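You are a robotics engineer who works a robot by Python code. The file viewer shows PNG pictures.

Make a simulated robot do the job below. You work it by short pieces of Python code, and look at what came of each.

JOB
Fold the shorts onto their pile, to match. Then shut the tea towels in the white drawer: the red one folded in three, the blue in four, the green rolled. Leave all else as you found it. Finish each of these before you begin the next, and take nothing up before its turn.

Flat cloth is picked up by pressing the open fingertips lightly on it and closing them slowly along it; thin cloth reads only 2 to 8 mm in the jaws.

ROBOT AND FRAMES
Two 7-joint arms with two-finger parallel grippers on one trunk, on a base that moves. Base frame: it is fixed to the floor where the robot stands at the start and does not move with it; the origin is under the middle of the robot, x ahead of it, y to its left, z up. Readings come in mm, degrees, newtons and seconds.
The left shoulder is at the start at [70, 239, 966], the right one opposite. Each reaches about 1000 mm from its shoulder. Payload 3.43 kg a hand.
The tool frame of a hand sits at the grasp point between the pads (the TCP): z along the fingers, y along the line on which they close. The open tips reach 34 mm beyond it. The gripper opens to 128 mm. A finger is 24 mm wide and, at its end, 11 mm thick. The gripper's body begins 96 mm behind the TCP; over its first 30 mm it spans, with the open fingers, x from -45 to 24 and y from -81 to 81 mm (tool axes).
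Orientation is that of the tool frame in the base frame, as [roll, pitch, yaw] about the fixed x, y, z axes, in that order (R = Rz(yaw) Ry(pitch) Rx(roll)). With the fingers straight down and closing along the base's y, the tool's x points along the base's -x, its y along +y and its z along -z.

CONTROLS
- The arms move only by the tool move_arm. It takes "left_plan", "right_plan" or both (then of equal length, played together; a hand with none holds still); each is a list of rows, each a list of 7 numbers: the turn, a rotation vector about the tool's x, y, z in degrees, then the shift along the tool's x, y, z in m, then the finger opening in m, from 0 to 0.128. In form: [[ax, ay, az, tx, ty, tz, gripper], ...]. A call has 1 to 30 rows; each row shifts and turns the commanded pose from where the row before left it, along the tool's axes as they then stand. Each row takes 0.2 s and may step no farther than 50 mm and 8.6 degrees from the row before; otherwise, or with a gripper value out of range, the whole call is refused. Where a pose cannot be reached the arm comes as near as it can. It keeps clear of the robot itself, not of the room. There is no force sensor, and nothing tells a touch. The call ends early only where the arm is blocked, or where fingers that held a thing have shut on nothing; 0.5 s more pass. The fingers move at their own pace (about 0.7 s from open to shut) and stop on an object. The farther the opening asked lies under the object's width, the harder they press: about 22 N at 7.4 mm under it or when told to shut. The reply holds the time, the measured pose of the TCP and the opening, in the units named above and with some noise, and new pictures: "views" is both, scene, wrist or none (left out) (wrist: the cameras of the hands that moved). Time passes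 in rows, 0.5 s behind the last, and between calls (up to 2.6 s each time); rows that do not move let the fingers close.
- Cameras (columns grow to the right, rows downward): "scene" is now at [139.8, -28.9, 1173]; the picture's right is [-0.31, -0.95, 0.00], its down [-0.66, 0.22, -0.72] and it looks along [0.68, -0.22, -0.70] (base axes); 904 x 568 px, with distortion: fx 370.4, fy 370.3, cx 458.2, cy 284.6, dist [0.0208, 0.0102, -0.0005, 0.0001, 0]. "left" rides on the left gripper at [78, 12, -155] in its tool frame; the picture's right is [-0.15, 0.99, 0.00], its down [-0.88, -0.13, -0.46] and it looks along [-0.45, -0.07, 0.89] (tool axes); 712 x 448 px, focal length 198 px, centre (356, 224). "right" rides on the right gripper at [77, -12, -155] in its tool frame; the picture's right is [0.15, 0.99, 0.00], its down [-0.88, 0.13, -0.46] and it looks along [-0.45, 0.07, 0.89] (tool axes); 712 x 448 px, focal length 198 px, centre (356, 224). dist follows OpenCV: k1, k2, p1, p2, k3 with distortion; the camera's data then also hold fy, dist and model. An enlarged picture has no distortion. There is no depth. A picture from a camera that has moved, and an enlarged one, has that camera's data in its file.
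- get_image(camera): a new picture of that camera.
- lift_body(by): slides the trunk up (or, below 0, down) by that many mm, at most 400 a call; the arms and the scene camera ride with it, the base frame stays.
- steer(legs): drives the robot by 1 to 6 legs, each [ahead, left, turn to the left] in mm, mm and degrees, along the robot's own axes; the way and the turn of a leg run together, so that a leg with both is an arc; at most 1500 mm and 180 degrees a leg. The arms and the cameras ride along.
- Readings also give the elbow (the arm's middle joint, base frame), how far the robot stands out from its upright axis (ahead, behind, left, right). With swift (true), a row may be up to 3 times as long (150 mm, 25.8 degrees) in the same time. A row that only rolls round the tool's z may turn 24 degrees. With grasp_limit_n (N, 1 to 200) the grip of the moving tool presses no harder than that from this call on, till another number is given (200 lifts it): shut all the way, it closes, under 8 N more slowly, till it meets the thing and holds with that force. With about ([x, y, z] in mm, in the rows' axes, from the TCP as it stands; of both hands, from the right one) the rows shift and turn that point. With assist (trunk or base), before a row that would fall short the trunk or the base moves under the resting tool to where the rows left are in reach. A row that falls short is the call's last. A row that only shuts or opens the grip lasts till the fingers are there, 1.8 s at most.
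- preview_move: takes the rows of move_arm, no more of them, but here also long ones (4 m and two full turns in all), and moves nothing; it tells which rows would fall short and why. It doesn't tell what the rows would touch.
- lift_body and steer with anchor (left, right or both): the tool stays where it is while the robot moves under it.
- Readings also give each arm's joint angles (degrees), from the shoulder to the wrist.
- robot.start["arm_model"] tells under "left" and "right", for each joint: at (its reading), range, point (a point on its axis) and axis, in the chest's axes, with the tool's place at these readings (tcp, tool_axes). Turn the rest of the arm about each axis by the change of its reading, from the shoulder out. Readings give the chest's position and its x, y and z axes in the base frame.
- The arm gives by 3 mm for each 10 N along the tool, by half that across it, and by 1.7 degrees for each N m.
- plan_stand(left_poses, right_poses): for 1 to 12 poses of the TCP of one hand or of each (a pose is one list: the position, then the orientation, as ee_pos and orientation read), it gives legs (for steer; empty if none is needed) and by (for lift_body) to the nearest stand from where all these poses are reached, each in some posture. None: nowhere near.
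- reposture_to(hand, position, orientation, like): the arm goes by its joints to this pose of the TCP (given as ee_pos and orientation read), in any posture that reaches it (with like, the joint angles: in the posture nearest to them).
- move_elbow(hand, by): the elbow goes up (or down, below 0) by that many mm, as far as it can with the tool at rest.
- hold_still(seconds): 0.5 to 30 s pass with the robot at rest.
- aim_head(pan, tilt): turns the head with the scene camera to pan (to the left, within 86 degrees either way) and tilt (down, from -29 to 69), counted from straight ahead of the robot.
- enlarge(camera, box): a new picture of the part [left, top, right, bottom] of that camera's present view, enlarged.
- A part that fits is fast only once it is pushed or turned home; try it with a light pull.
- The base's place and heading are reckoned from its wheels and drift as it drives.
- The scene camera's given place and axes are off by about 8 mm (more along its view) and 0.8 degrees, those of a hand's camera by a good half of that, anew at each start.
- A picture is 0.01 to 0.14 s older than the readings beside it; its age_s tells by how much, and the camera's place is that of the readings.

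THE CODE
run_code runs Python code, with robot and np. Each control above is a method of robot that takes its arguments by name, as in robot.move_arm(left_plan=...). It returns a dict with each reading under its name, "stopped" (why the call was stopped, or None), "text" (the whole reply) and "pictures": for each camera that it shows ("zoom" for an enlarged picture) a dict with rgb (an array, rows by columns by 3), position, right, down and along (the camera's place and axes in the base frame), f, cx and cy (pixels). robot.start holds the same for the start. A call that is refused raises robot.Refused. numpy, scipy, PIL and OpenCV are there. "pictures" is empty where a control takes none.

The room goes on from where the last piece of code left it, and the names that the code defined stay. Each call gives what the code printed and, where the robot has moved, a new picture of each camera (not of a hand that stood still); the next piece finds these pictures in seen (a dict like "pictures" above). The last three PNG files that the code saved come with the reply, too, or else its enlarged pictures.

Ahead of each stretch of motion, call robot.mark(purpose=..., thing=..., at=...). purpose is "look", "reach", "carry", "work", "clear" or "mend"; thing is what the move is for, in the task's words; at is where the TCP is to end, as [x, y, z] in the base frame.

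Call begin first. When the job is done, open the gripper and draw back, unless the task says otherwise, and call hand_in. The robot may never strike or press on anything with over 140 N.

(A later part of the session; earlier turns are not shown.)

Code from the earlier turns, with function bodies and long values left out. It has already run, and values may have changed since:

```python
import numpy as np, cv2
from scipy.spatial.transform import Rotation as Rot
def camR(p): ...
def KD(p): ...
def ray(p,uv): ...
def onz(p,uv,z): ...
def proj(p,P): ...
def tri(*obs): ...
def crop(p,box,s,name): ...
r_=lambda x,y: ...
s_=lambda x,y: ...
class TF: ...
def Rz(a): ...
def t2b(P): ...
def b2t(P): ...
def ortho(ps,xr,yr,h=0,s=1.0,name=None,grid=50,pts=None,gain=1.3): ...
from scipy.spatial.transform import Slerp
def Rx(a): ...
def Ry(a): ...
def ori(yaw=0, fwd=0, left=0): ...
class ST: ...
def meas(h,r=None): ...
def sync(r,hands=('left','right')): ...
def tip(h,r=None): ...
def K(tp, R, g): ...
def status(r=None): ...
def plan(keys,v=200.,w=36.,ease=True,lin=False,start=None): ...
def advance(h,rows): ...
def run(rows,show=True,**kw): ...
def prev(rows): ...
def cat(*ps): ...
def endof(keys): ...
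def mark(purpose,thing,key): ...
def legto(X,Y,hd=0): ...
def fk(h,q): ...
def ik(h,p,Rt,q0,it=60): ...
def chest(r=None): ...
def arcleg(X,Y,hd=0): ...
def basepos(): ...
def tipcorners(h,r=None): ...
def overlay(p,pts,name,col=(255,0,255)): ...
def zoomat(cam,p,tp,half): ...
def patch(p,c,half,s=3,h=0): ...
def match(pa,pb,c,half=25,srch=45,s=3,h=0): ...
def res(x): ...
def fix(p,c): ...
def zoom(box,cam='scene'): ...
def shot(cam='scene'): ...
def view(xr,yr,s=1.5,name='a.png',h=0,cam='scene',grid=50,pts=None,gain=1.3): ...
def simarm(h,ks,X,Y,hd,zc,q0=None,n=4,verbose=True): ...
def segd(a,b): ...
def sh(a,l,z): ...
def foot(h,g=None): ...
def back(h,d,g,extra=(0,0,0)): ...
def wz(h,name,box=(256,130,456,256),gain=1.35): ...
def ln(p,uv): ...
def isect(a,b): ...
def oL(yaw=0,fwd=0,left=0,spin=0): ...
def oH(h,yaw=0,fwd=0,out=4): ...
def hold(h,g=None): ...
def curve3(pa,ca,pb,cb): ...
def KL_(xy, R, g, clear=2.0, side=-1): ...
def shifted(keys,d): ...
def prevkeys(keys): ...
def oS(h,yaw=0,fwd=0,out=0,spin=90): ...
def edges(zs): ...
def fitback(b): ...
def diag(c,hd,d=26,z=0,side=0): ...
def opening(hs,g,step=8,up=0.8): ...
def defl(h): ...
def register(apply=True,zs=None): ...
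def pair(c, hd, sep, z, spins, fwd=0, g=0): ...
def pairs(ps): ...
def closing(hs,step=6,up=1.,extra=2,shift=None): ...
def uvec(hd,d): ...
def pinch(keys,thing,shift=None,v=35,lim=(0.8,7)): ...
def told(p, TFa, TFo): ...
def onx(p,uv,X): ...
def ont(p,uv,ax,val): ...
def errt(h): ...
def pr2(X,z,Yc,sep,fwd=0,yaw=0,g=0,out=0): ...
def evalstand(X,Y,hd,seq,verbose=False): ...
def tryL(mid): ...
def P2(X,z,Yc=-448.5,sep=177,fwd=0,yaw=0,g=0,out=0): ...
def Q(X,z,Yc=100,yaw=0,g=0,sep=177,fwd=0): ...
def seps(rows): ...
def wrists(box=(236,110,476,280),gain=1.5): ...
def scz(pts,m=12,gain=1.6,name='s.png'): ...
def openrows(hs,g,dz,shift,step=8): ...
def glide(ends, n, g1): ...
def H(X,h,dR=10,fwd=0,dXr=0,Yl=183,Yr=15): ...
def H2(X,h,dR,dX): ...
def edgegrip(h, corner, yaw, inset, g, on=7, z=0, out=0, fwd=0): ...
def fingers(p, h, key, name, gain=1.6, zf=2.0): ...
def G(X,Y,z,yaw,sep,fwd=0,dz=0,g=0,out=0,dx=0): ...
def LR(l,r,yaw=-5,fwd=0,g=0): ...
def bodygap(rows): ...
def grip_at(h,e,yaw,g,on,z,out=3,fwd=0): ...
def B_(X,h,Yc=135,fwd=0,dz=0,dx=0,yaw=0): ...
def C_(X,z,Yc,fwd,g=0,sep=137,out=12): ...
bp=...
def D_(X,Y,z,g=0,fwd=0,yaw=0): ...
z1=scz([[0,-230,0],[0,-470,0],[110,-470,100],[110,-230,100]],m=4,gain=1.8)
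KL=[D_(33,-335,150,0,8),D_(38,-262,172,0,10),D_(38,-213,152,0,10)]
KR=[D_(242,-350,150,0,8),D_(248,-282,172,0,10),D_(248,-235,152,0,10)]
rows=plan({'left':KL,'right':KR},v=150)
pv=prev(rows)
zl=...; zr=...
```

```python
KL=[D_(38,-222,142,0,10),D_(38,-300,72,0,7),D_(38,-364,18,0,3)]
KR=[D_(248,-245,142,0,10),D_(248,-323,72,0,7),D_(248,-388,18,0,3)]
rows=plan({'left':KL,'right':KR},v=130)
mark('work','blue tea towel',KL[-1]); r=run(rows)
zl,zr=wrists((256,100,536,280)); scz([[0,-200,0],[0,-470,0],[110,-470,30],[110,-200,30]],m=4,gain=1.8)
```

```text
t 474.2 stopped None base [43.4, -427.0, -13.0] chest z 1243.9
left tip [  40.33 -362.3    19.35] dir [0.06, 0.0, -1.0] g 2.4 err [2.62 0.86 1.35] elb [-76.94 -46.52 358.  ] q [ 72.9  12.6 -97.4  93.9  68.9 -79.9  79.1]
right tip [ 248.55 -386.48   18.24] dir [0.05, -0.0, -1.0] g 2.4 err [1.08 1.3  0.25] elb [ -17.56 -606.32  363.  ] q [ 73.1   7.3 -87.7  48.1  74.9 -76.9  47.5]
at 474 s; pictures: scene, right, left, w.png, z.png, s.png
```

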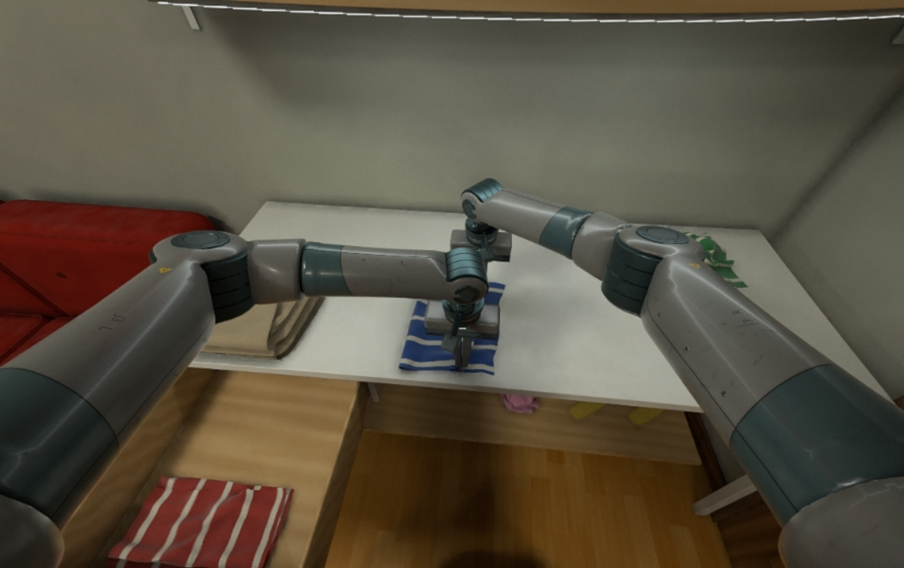

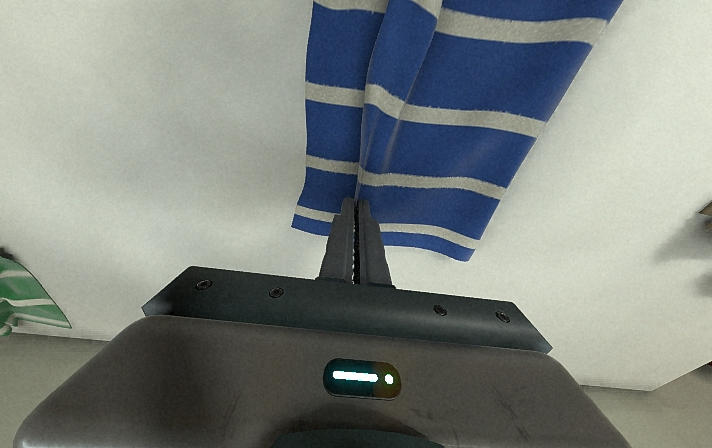

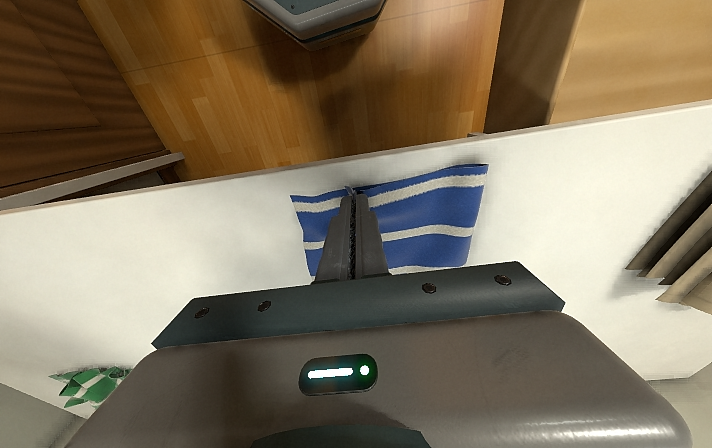

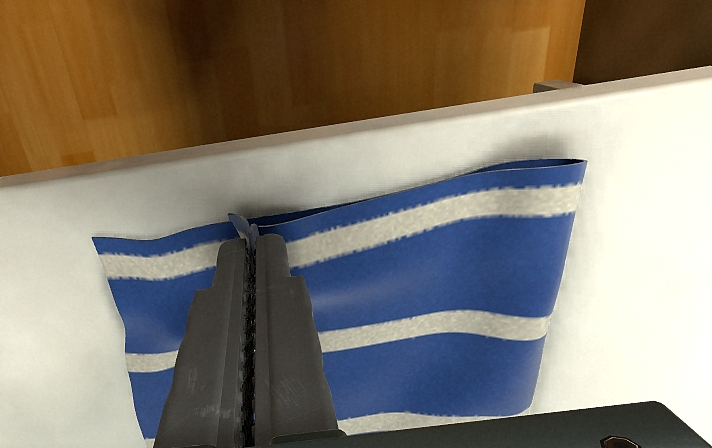

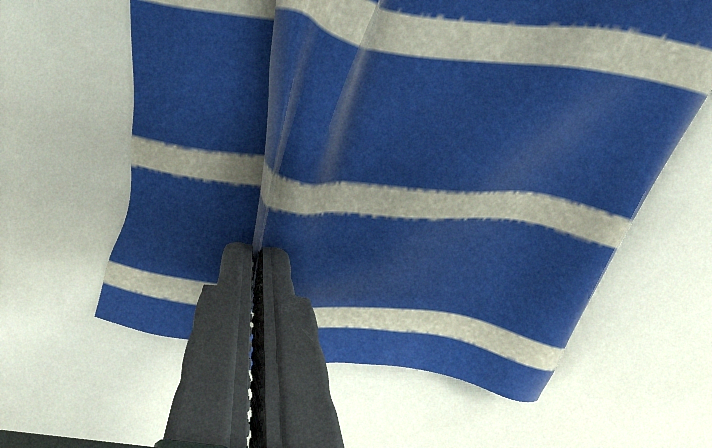

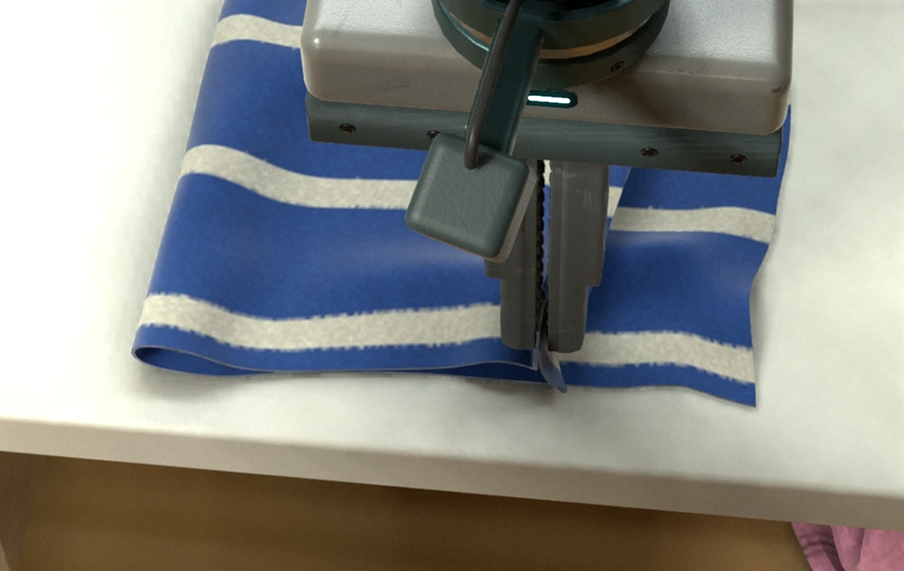

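```python
KL=[D_(36,-384,21,0,3),D_(36,-380,10,0,3),D_(36,-375,1,0,3)]
KR=[D_(248,-408,21,0,3),D_(248,-404,10,0,3),D_(248,-399,1,0,3)]
mark('work','blue tea towel',KL[-1]); r=run(plan({'left':KL,'right':KR},v=70))
zl,zr=wrists((296,150,416,240))
```

```text
t 475.6 stopped None base [43.4, -427.1, -13.0] chest z 1244.5
left tip [  38.85 -375.13    5.36] dir [0.06, 0.0, -1.0] g 2.4 err [ 2.38 -0.93  4.35] elb [-76.01 -58.86 351.  ] q [ 72.   11.  -98.5  92.   67.9 -78.4  79.4]
right tip [ 248.   -398.97    5.44] dir [0.05, -0.0, -1.0] g 2.4 err [0.14 0.04 4.45] elb [ -20.09 -611.38  355.  ] q [ 71.9   7.9 -87.4  47.3  74.3 -76.1  46.2]
at 476 s; pictures: scene, right, left, w.png, z.png
```

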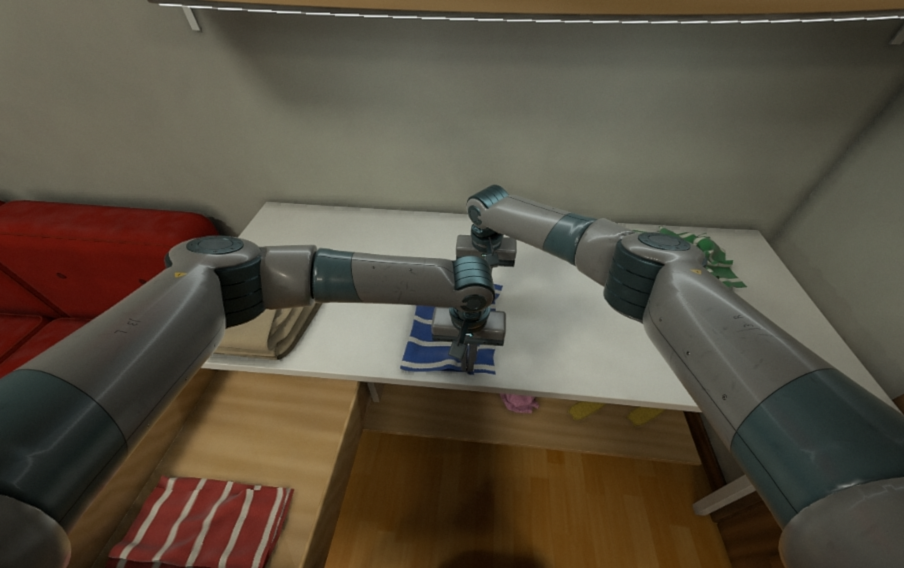

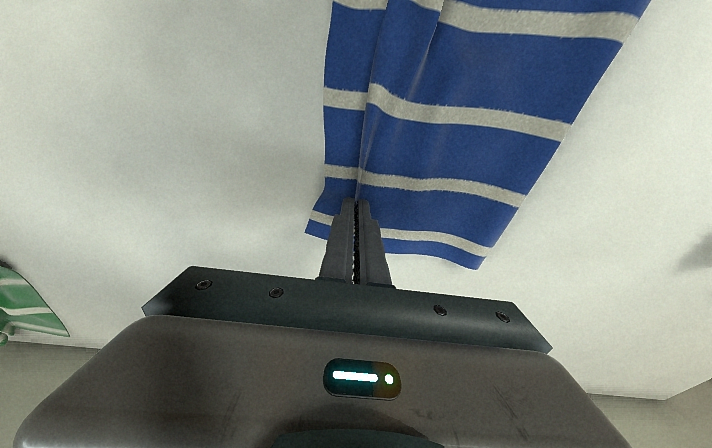

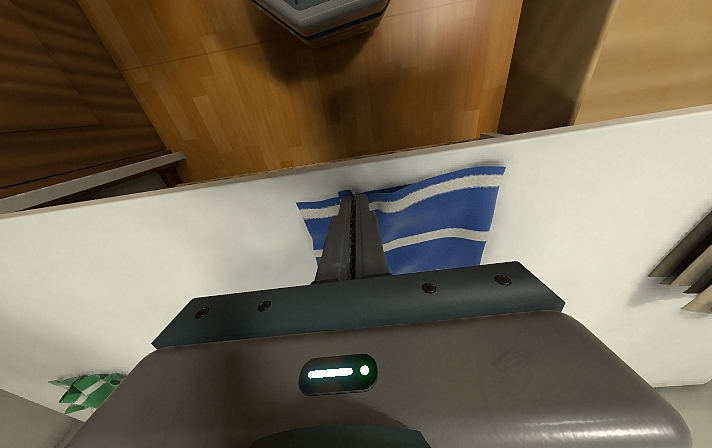

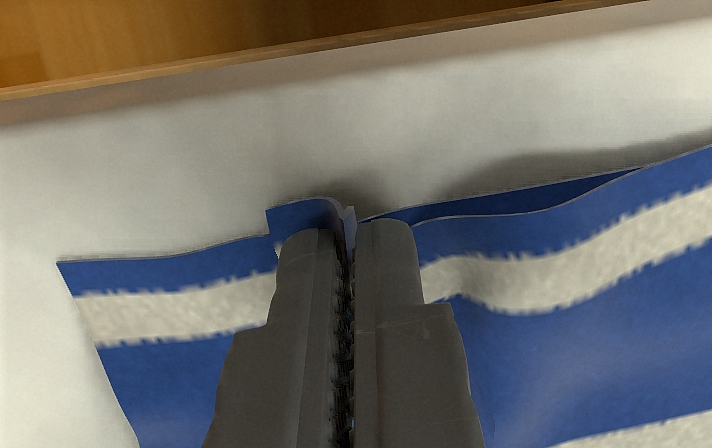

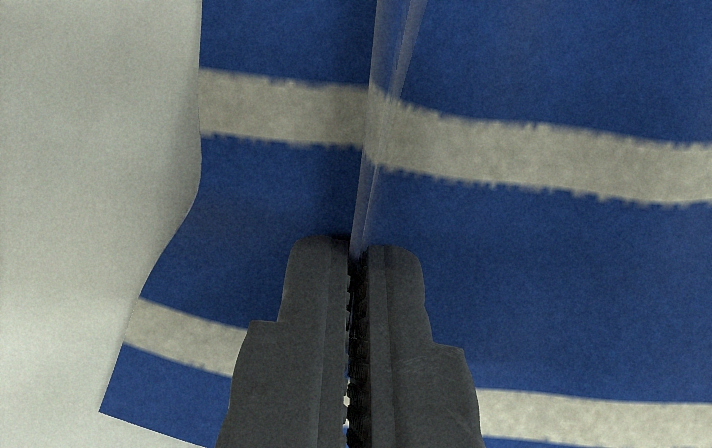

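```python
ST.g['left']=8; ST.g['right']=8
r=run(glide({'left':D_(36,-375-21,1,0,3),'right':D_(248,-399-19,1.5,0,3)},7,{'left':46.,'right':42.}))
zl,zr=wrists((276,120,456,240))
```

```text
t 477.8 stopped None base [43.4, -427.0, -13.0] chest z 1244.2
left tip [  36.5  -392.97    4.56] dir [0.06, 0.01, -1.0] g 44.4 err [1.2  2.6  3.55] elb [-74.13 -77.2  348.  ] q [ 71.7   8.5 -98.3  90.3  68.  -79.3  80.1]
right tip [ 249.78 -415.79    5.35] dir [0.05, 0.01, -1.0] g 42.0 err [2.33 1.37 3.85] elb [ -20.12 -630.35  354.  ] q [ 71.7  10.5 -86.8  49.9  74.1 -75.8  46.3]
at 478 s; pictures: scene, right, left, w.png, z.png
```

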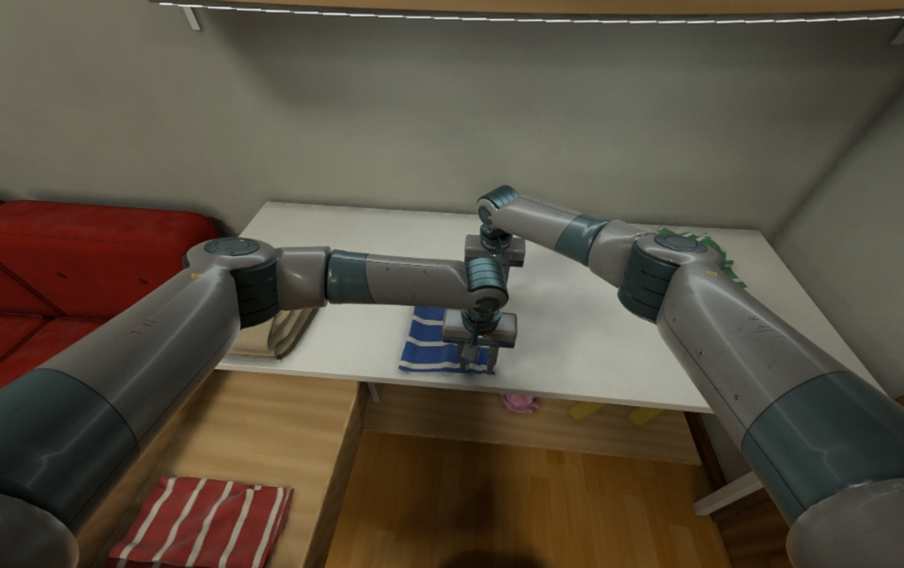

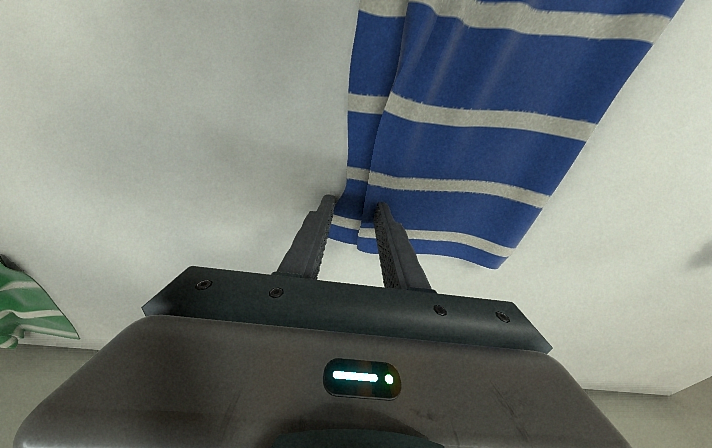

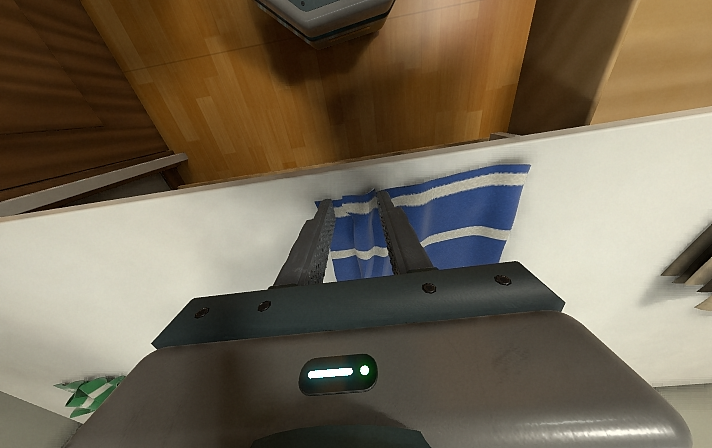

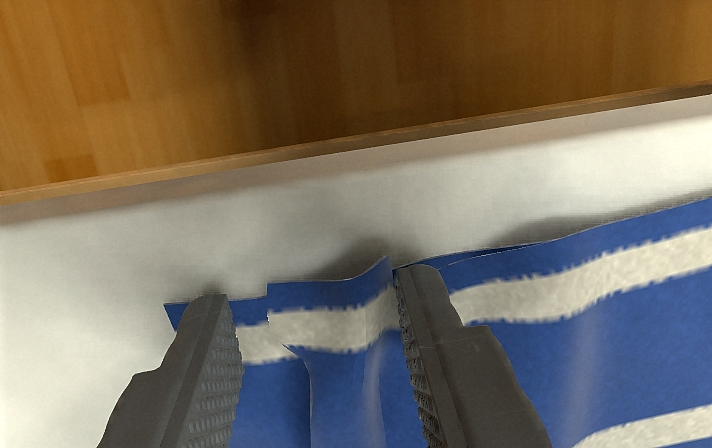

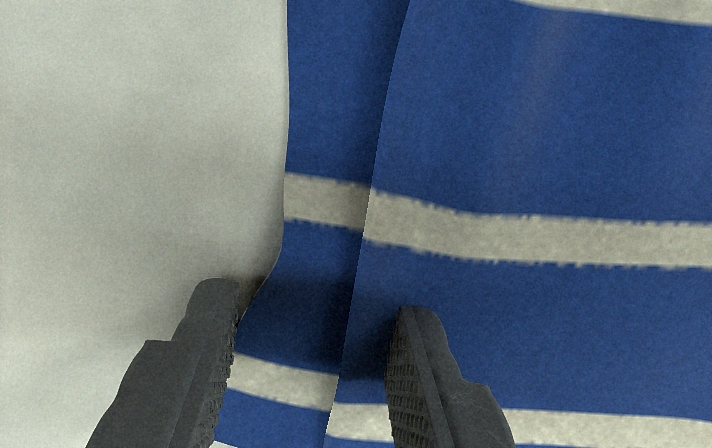

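```python
KL=[D_(36,-396,20,46,3),D_(15,-375,60,46,10)]; KR=[D_(248,-418,20,42,3),D_(225,-440,60,42,6)]
mark('clear','blue tea towel',KL[-1]); r=run(plan({'left':KL,'right':KR},v=130))
zl,zr=wrists((256,100,536,280)); scz([[0,-330,0],[0,-470,0],[110,-470,30],[110,-330,30]],m=4,gain=1.8)
```

```text
t 479.3 stopped None base [43.4, -427.0, -13.0] chest z 1245.0
left tip [  15.86 -374.6    60.12] dir [0.17, 0.0, -0.98] g 47.2 err [0.93 0.06 0.12] elb [-73.14 -42.1  376.  ] q [ 75.3  13.1 -97.6 105.8  62.8 -83.6  90.2]
right tip [ 226.32 -439.82   60.38] dir [0.1, -0.0, -0.99] g 41.6 err [ 1.37 -0.25  0.39] elb [ -18.62 -698.34  383.  ] q [ 75.3  19.7 -87.9  69.9  72.7 -79.1  57.1]
at 479 s; pictures: scene, right, left, w.png, z.png, s.png
```

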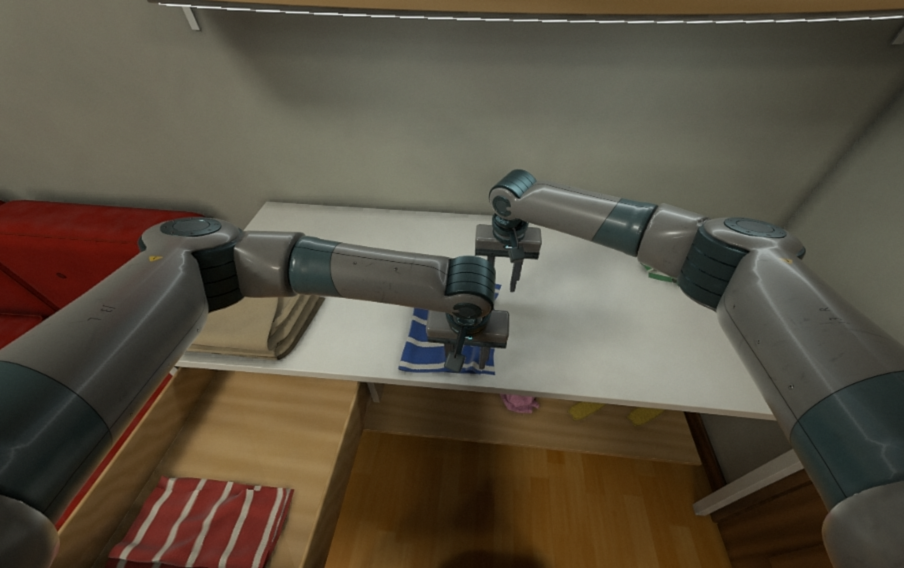

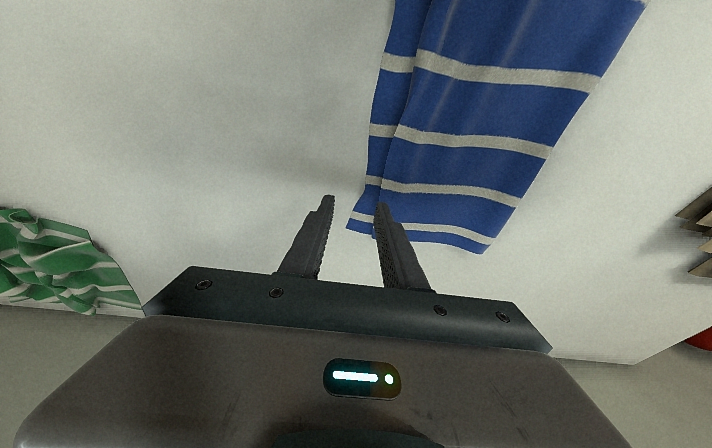

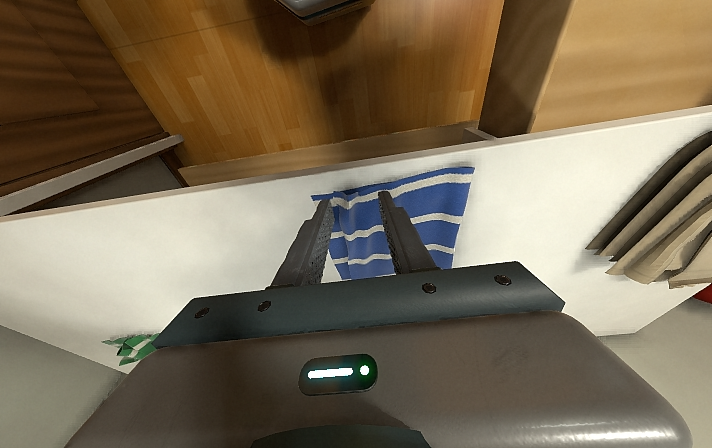

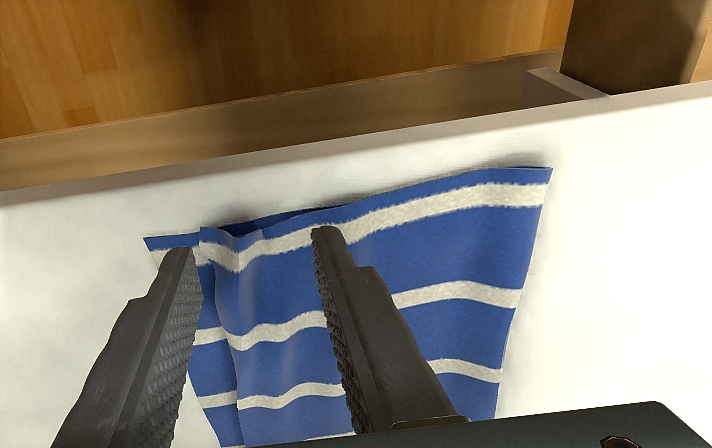

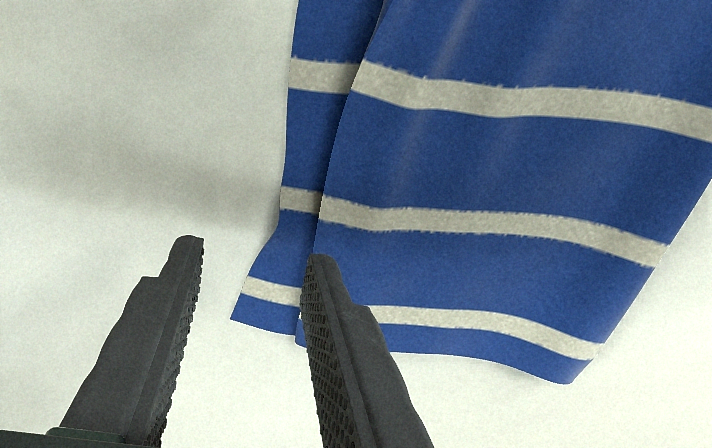

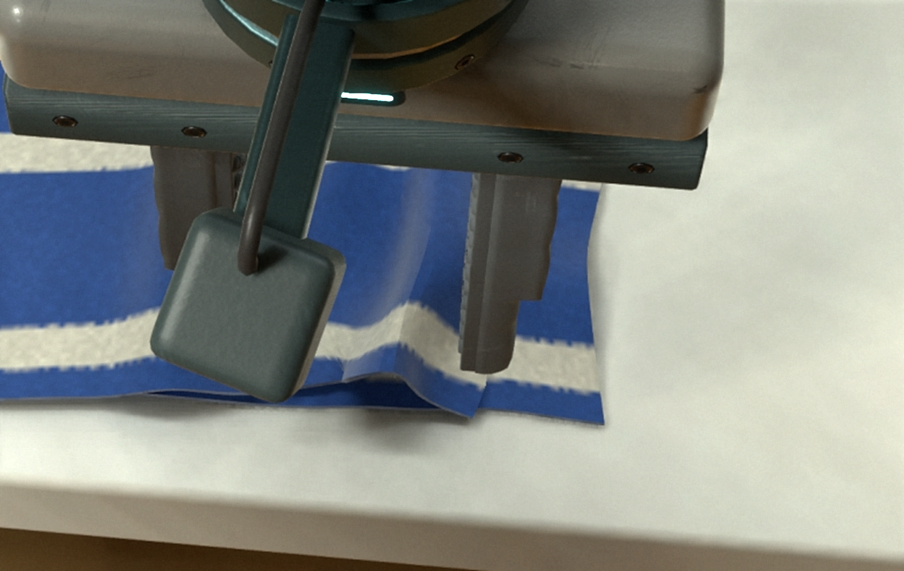

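```python
def U_(h,Xu,Y,zu,g,p=56,out=12):
    R=oS(h,0,p,out); c=R[:,1]*np.sign(R[2,1])
    return K(np.array([Xu,Y,zu])-c*g/2,R,g)
for h in('left','right'): R=oS(h,0,56,12); print(h,R.round(2).tolist())
YL,YR=-258,-378
KL=[K([-25,-300,70],oS('left',45,0,25),60) if False else K([-20,-300,65],Rot.from_matrix(Slerp([0,1],Rot.from_matrix([oL(0,10),oS('left',0,56,12)]))(0.5).as_matrix()).as_matrix(),64),U_('left',5,YL,36,80)]
KR=[K([90,-440,75],Slerp([0,1],Rot.from_matrix([oL(0,6),oS('right',0,56,12)]))(0.45).as_matrix(),60),K([-20,-400,45],Slerp([0,1],Rot.from_matrix([oL(0,6),oS('right',0,56,12)]))(0.85).as_matrix(),74),U_('right',5,YR,36,80)]
KL=[KL[0],K([-35,-265,35],Slerp([0,1],Rot.from_matrix([oL(0,10),oS('left',0,56,12)]))(0.87).as_matrix(),74),KL[1]]
rows=plan({'left':KL,'right':KR})
pv=prev(rows); print(bodygap(rows),seps(rows))
simarm('left',KL+[U_('left',55,YL,1,80),U_('left',-3,YL,7,0)],*bp[0],bp[1],1246); simarm('right',KR+[U_('right',60,YR,1,80),U_('right',-3,YR,7,0)],*bp[0],bp[1],1246)
def tipclear(rows):
    # least distance of the finger boxes to the table top slab along the rows
    out={}
    for h in rows:
        p,R=ST.cmd[h]; o=[]
        for r in rows[h]:
            p=p+R@np.array(r[3:6])*1000; R=R@Rot.from_rotvec(np.radians(r[:3])).as_matrix(); g=r[6]*1000
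            pts=np.array([[x,s*(g/2+y),z] for x in(-12,12) for s in(-1,1) for y,z in((0,34),(11,34),(19,10),(0,10),(0,-20),(25,-40),(0,-60))])
            P=np.array([b2t(p+R@q) for q in pts]); d=np.hypot(np.maximum(0,-P[:,0]),np.maximum(0,np.maximum(P[:,2],-27-P[:,2])))
            o.append(int(round(d.min())))
        out[h]=o
    return out
print(tipclear(rows))
```

```text
left [[0.17, 0.56, 0.81], [0.98, 0.0, -0.21], [-0.12, 0.83, -0.55]]
right [[0.17, -0.56, 0.81], [-0.98, 0.0, 0.21], [-0.12, -0.83, -0.55]]
17 rows: every row is in reach
5.0 (np.float64(120.0), np.float64(216.2))
left tip [ -20. -300.   65.] err 0 q [  82.   15. -121.  128.   32.  -90.   75.] elb [-75. -21. 413.] wr [-176. -317.  284.]
left tip [ -35. -265.   35.] err 0 q [  81.   15. -145.  132.   -3.  -93.   60.] elb [-80. -15. 397.] wr [-246. -234.  201.]
left tip [ -17. -258.    3.] err 0 q [  75.   22. -145.  125.  -17.  -85.   46.] elb [-108.   30.  361.] wr [-236. -202.  150.]
left tip [  33. -258.  -32.] err 0 q [  75.   20. -144.  114.  -17.  -76.   49.] elb [-105.   20.  357.] wr [-186. -202.  115.]
left tip [  -3. -258.    7.] err 0 q [  77.   22. -144.  124.  -16.  -83.   46.] elb [-105.   31.  371.] wr [-222. -202.  155.]
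right tip [  90. -440.   75.] err 0 q [  78.   25. -106.  114.   42.  -87.   63.] elb [ -31. -741.  399.] wr [ -47. -416.  306.]
right tip [ -20. -400.   45.] err 0 q [  74.   13. -130.  129.    9. -103.   58.] elb [ -28. -660.  355.] wr [-228. -425.  216.]
right tip [ -17. -378.    3.] err 0 q [  73.    8. -141.  122.   -2.  -99.   53.] elb [ -32. -627.  338.] wr [-236. -434.  151.]
right tip [  38. -378.  -32.] err 0 q [  73.   10. -141.  112.   -3.  -88.   54.] elb [ -31. -636.  341.] wr [-181. -434.  116.]
right tip [  -3. -378.    7.] err 0 q [  74.    9. -140.  121.   -1.  -97.   53.] elb [ -28. -632.  349.] wr [-222. -434.  155.]
{'left': [57, 55, 56, 57, 58, 59, 60, 62, 63, 63, 63, 62, 60, 59, 55, 42, 35], 'right': [60, 61, 61, 60, 59, 58, 56, 55, 49, 44, 39, 43, 48, 48, 44, 40, 35]}
at 479 s; pictures: scene
```

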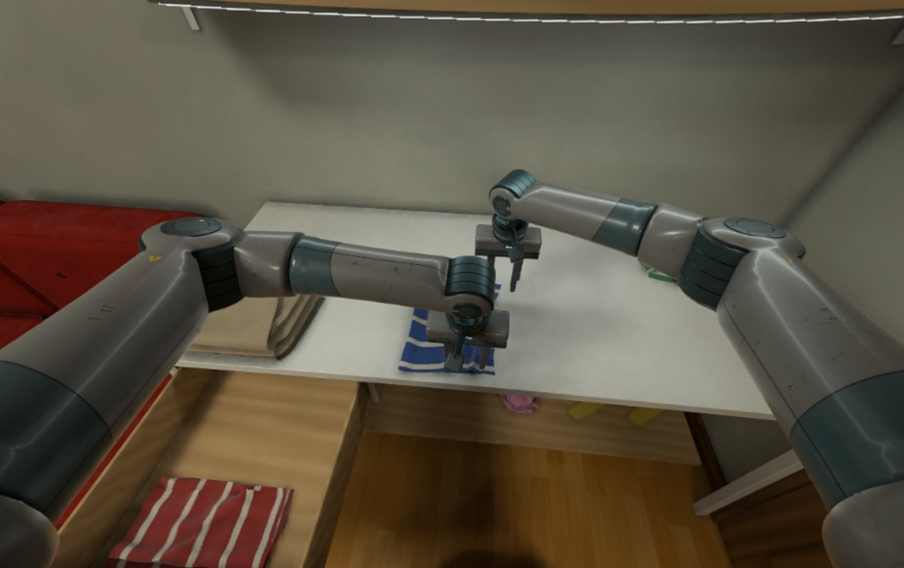

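```python
def sl(A,B,t): return Slerp([0,1],Rot.from_matrix([A,B]))(t).as_matrix()
RL0,RR0=oL(0,10),oL(0,6); RL1,RR1=oS('left',0,56,12),oS('right',0,56,12)
KL=[K([-20,-295,65],sl(RL0,RL1,.45),64),K([-35,-258,35],sl(RL0,RL1,.87),74),U_('left',5,YL,36,80)]
KR=[K([130,-480,75],sl(RR0,RR1,.42),60),K([-15,-425,50],sl(RR0,RR1,.86),74),U_('right',5,YR,36,80)]
rows=plan({'left':KL,'right':KR})
print([bodygap({h:rows[h][:i] for h in rows}) for i in range(1,len(rows['left'])+1)])
print(tipclear(rows))
```

```text
[np.float64(68.0), np.float64(68.0), np.float64(68.0), np.float64(68.0), np.float64(68.0), np.float64(68.0), np.float64(66.0), np.float64(64.0), np.float64(52.0), np.float64(49.0), np.float64(48.0), np.float64(48.0), np.float64(48.0), np.float64(48.0), np.float64(48.0), np.float64(48.0)]
{'left': [57, 56, 57, 58, 59, 60, 62, 64, 64, 64, 62, 61, 59, 57, 43, 35], 'right': [60, 61, 61, 61, 59, 58, 53, 50, 46, 40, 35, 41, 45, 42, 39, 35]}
at 479 s; pictures: none, as the robot has not moved
```

```python
pv=prev(rows)
if 'every row' in pv['text']:
    mark('reach','blue tea towel',KL[-1]); r=run(rows)
    zl,zr=wrists((236,110,476,280)); view((-40,340),(-520,-180),s=2.3,name='a.png',h=2,gain=1.6)
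```

```text
16 rows: every row is in reach
t 483.2 stopped None base [43.4, -427.0, -13.0] chest z 1245.2
left tip [ -16.79 -256.3     2.51] dir [0.81, -0.21, -0.55] g 80.1 err [ 1.13  1.38 -0.24] elb [-135.62   66.76  331.  ] q [  69.8   27.9 -136.6  126.   -19.4  -83.3   36.3]
right tip [ -16.92 -377.18    3.15] dir [0.81, 0.21, -0.54] g 79.8 err [0.59 0.69 0.16] elb [ -57.18 -686.91  281.  ] q [  63.2   16.7 -128.6  123.    -9.9  -99.9   37.4]
at 483 s; pictures: scene, right, left, w.png, z.png, a.png
```

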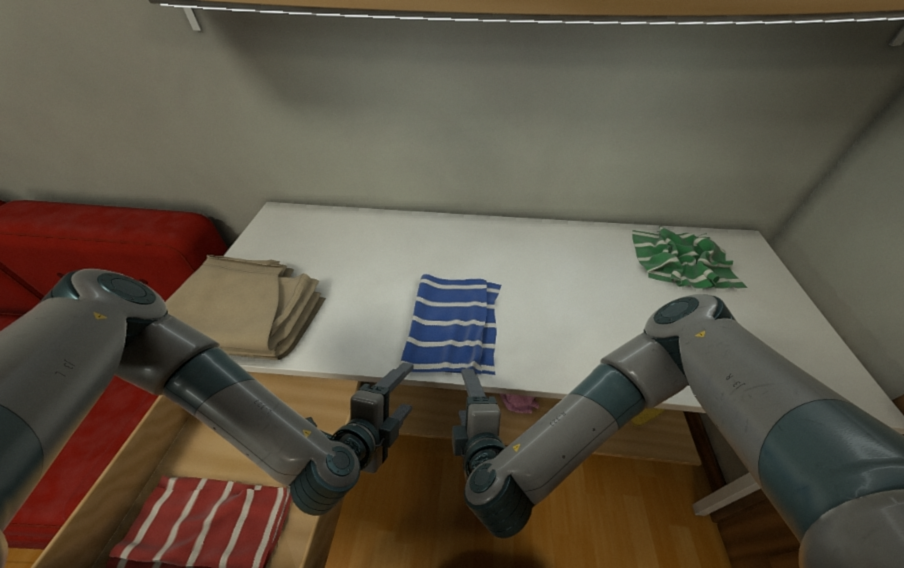

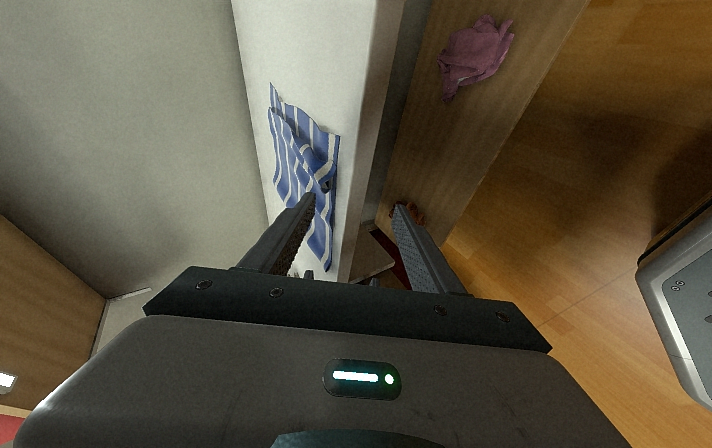

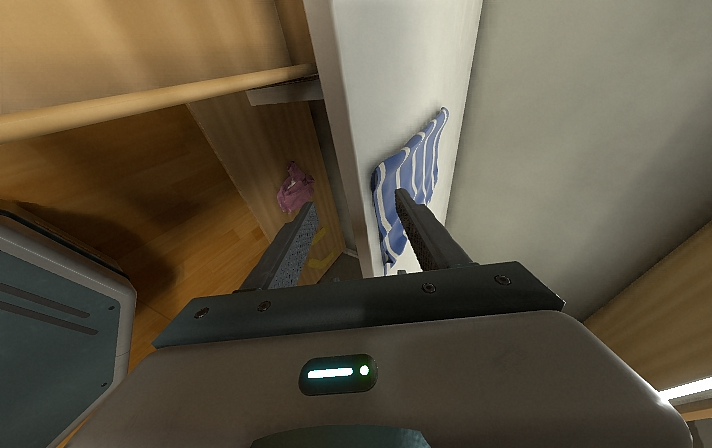

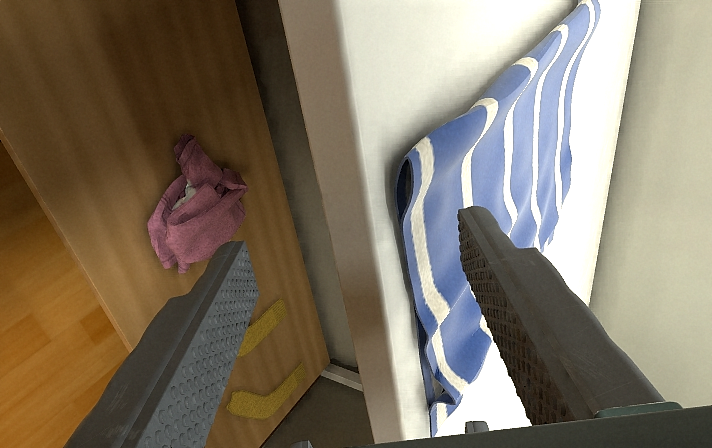

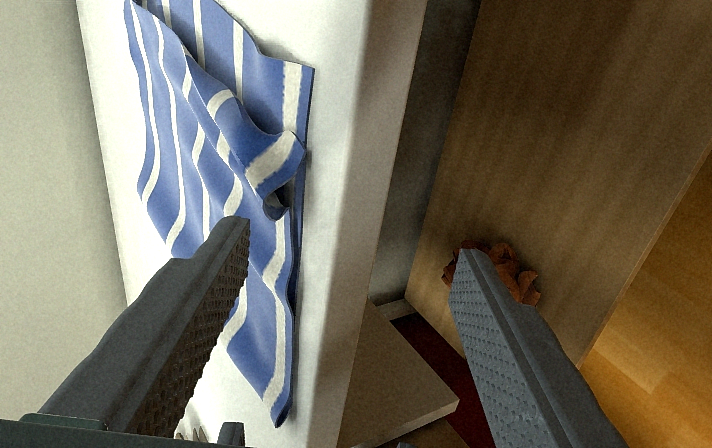

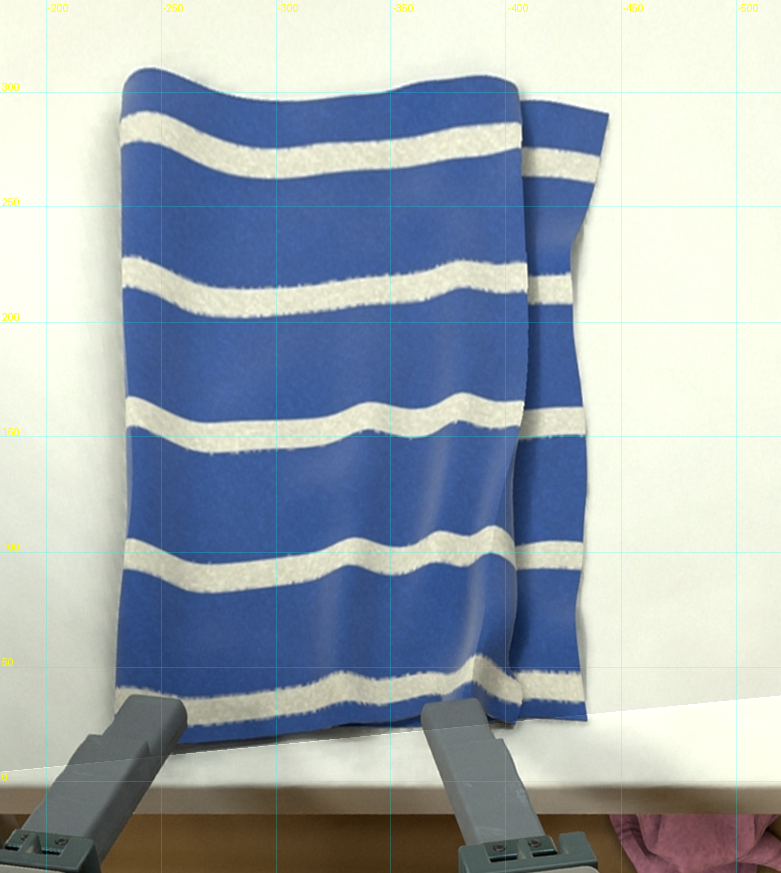

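```python
for z,pts in((zl,dict(top=[(340,60),(372,260),(392,400)],bot=[(286,60),(335,260),(366,400)],hem=[(398,200),(409,290),(425,380)])),(zr,dict(top=[(362,60),(335,260),(312,420)],bot=[(418,60),(376,260),(343,420)],hem=[(314,68),(307,170),(301,270),(292,390)]))):
    for n,l in pts.items():
        print(n,[ont(z,uv,2,{'top':-1,'bot':-26,'hem':1.5}[n]).round(1).tolist() for uv in l])
```

```text
top [[0.9, -191.4, -1.0], [0.8, -273.5, -1.0], [-1.5, -364.9, -1.0]]
bot [[2.4, -192.3, -26.0], [5.6, -283.1, -26.0], [6.3, -386.7, -26.0]]
hem [[23.0, -255.9, 1.5], [23.9, -306.8, 1.5], [30.5, -380.6, 1.5]]
top [[-0.5, -445.4, -1.0], [-2.3, -365.1, -1.0], [-3.3, -257.6, -1.0]]
bot [[0.8, -444.8, -26.0], [0.8, -357.1, -26.0], [0.2, -239.8, -26.0]]
hem [[26.4, -434.6, 1.5], [24.3, -394.3, 1.5], [20.8, -344.5, 1.5], [17.1, -262.3, 1.5]]
at 483 s; pictures: none, as the robot has not moved
```

```python
YL,YR=-259,-370
KL=[U_('left',46,YL,27,88),U_('left',53,YL,14,88),U_('left',53,YL,2.5,88)]
KR=[U_('right',50,YR+5,27,88),U_('right',58,YR+4,14,88),U_('right',58,YR,2.5,88)]
rows=plan({'left':KL,'right':KR},v=90); print(tipclear(rows),bodygap(rows))
mark('reach','blue tea towel',KL[-1]); r=run(rows)
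zl,zr=wrists((276,130,456,250)); scz([[-10,-220,0],[-10,-450,0],[110,-450,30],[110,-220,30]],m=4,gain=1.8)
```

```text
{'left': [33, 21, 18, 20, 8, 1], 'right': [32, 20, 16, 17, 8, 1]} 39.0
t 484.8 stopped None base [43.4, -427.0, -13.0] chest z 1244.8
left tip [  29.35 -257.24  -32.15] dir [0.81, -0.21, -0.55] g 88.9 err [1.41 1.35 1.78] elb [-167.54   83.56  295.  ] q [  62.4   31.4 -125.1  115.7  -20.3  -71.7   29.4]
right tip [  34.31 -368.47  -31.65] dir [0.82, 0.21, -0.54] g 88.5 err [1.19 1.19 2.08] elb [ -64.25 -697.68  272.  ] q [  61.4   18.3 -124.7  112.6  -10.9  -88.7   35.2]
at 485 s; pictures: scene, right, left, w.png, z.png, s.png
```

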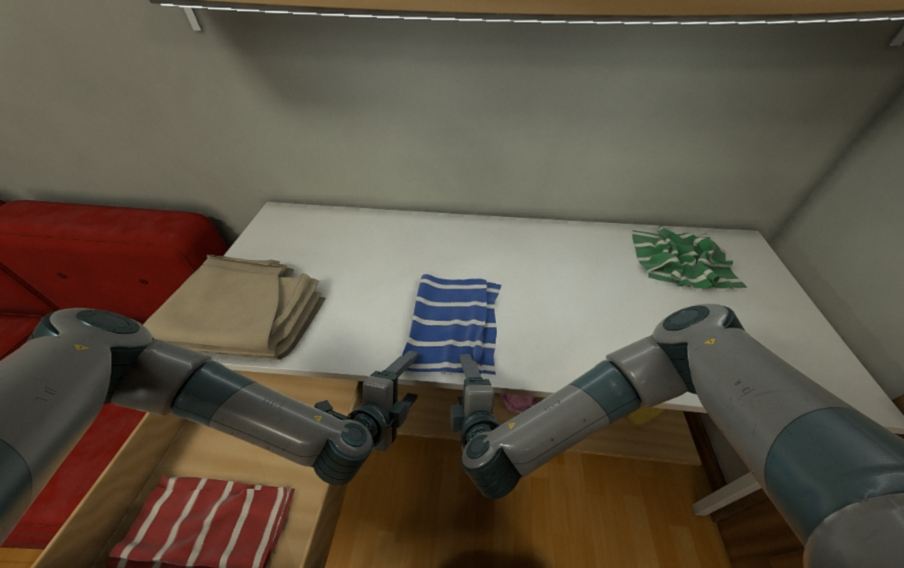

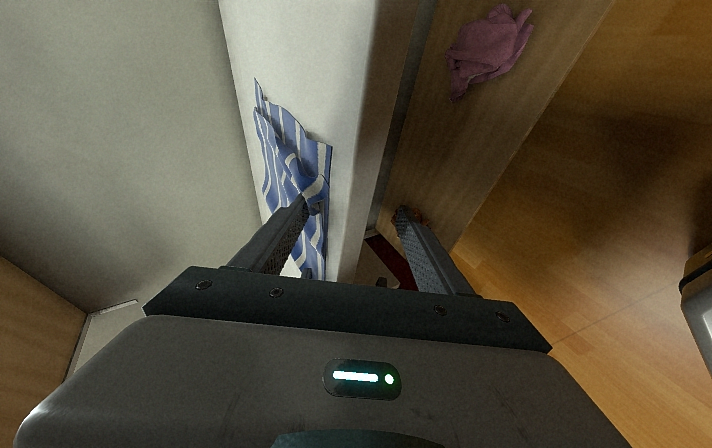

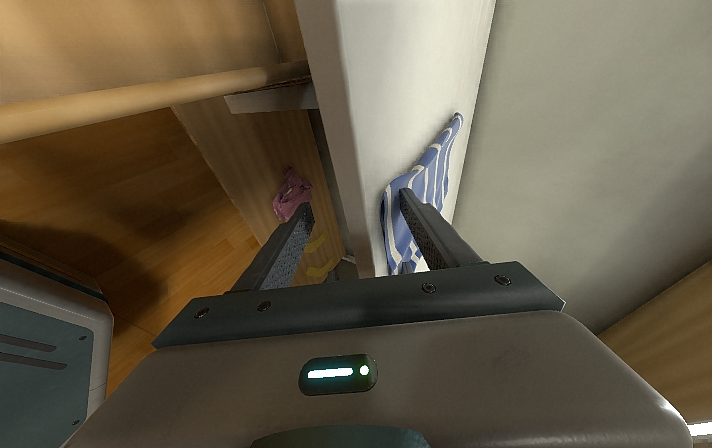

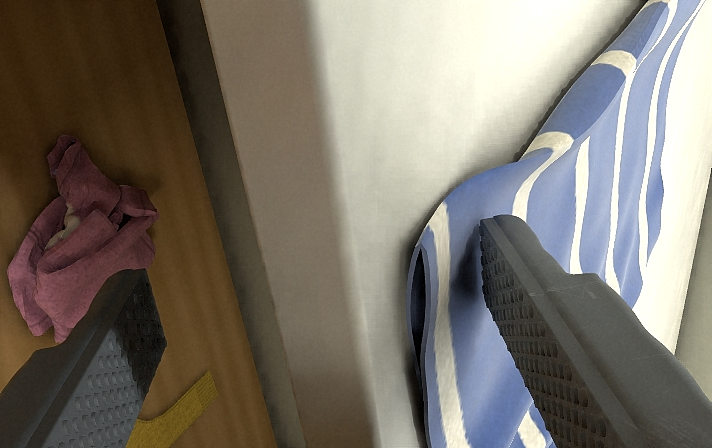

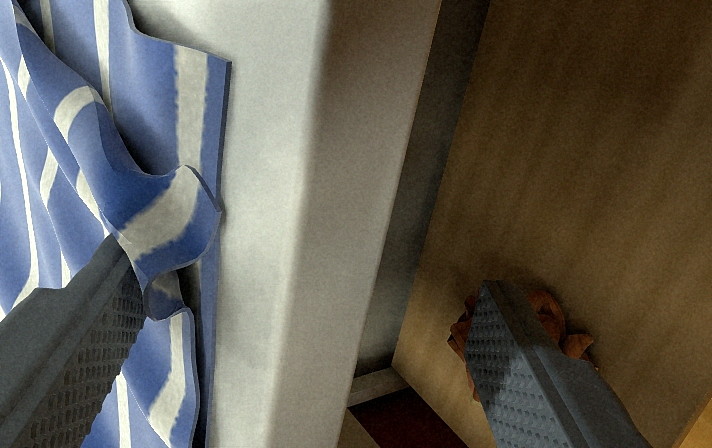

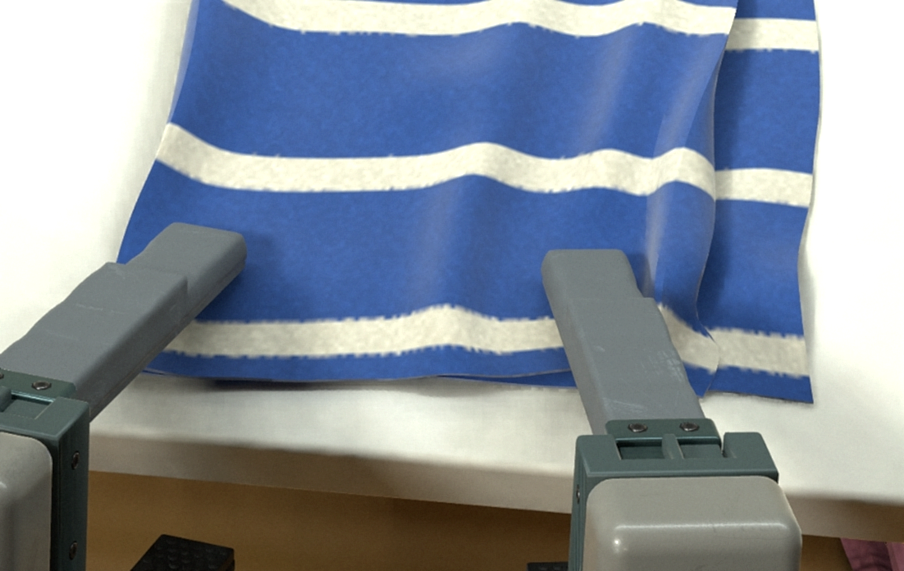

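```python
def keyrows(keys):
    # one row for each key
    rows={}
    for h,ks in keys.items():
        p,R=ST.cmd[h]; o=[]
        for k in ks:
            o.append([*map(float,np.degrees(Rot.from_matrix(R.T@k[1]).as_rotvec())),*map(float,R.T@(k[0]-p)/1000),float(k[2])/1000]); p,R=k[0],k[1]
        rows[h]=o
    return rows
def dragkeys(h,X0,Y):
    us=np.r_[np.linspace(X0,38,4)[1:],np.linspace(38,4,10)[1:]]
    return [U_(h,u,Y,1.6,min(88,(u+9)/0.56)) for u in us]
KL=dragkeys('left',53,YL); KR=dragkeys('right',58,YR)
rows=keyrows({'left':KL,'right':KR})
for k in KL[::2]:
    t=b2t(k[0]+34*k[1][:,2]); print((t-np.array([.56,0,.83])*k[2]/2).round(1),round(k[2]))
mark('work','blue tea towel',KL[-1]); r=run(rows)
zl,zr=wrists((276,130,456,250)); scz([[-60,-220,0],[-60,-450,0],[80,-450,30],[80,-220,30]],m=4,gain=1.8)
```

```text
[  -1.2 -259.   -71.4] 88
[  -9. -259.  -68.] 84
[  -9.  -259.   -56.8] 70
[  -9.  -259.   -45.6] 57
[  -9.  -259.   -34.4] 43
[  -9.  -259.   -23.3] 30
t 487.7 stopped None base [43.4, -427.0, -13.0] chest z 1244.7
left tip [  -0.91 -257.55   -5.25] dir [0.82, -0.21, -0.54] g 24.1 err [1.72 0.92 2.43] elb [-172.9    93.37  297.  ] q [  62.5   32.8 -125.7  122.9  -21.3  -77.5   27.4]
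right tip [  -0.5  -368.65   -5.26] dir [0.82, 0.2, -0.53] g 24.8 err [2.05 0.88 2.33] elb [ -66.36 -694.17  268.  ] q [  60.8   17.8 -124.6  119.4  -11.2  -96.7   33.7]
at 488 s; pictures: scene, right, left, w.png, z.png, s.png
```

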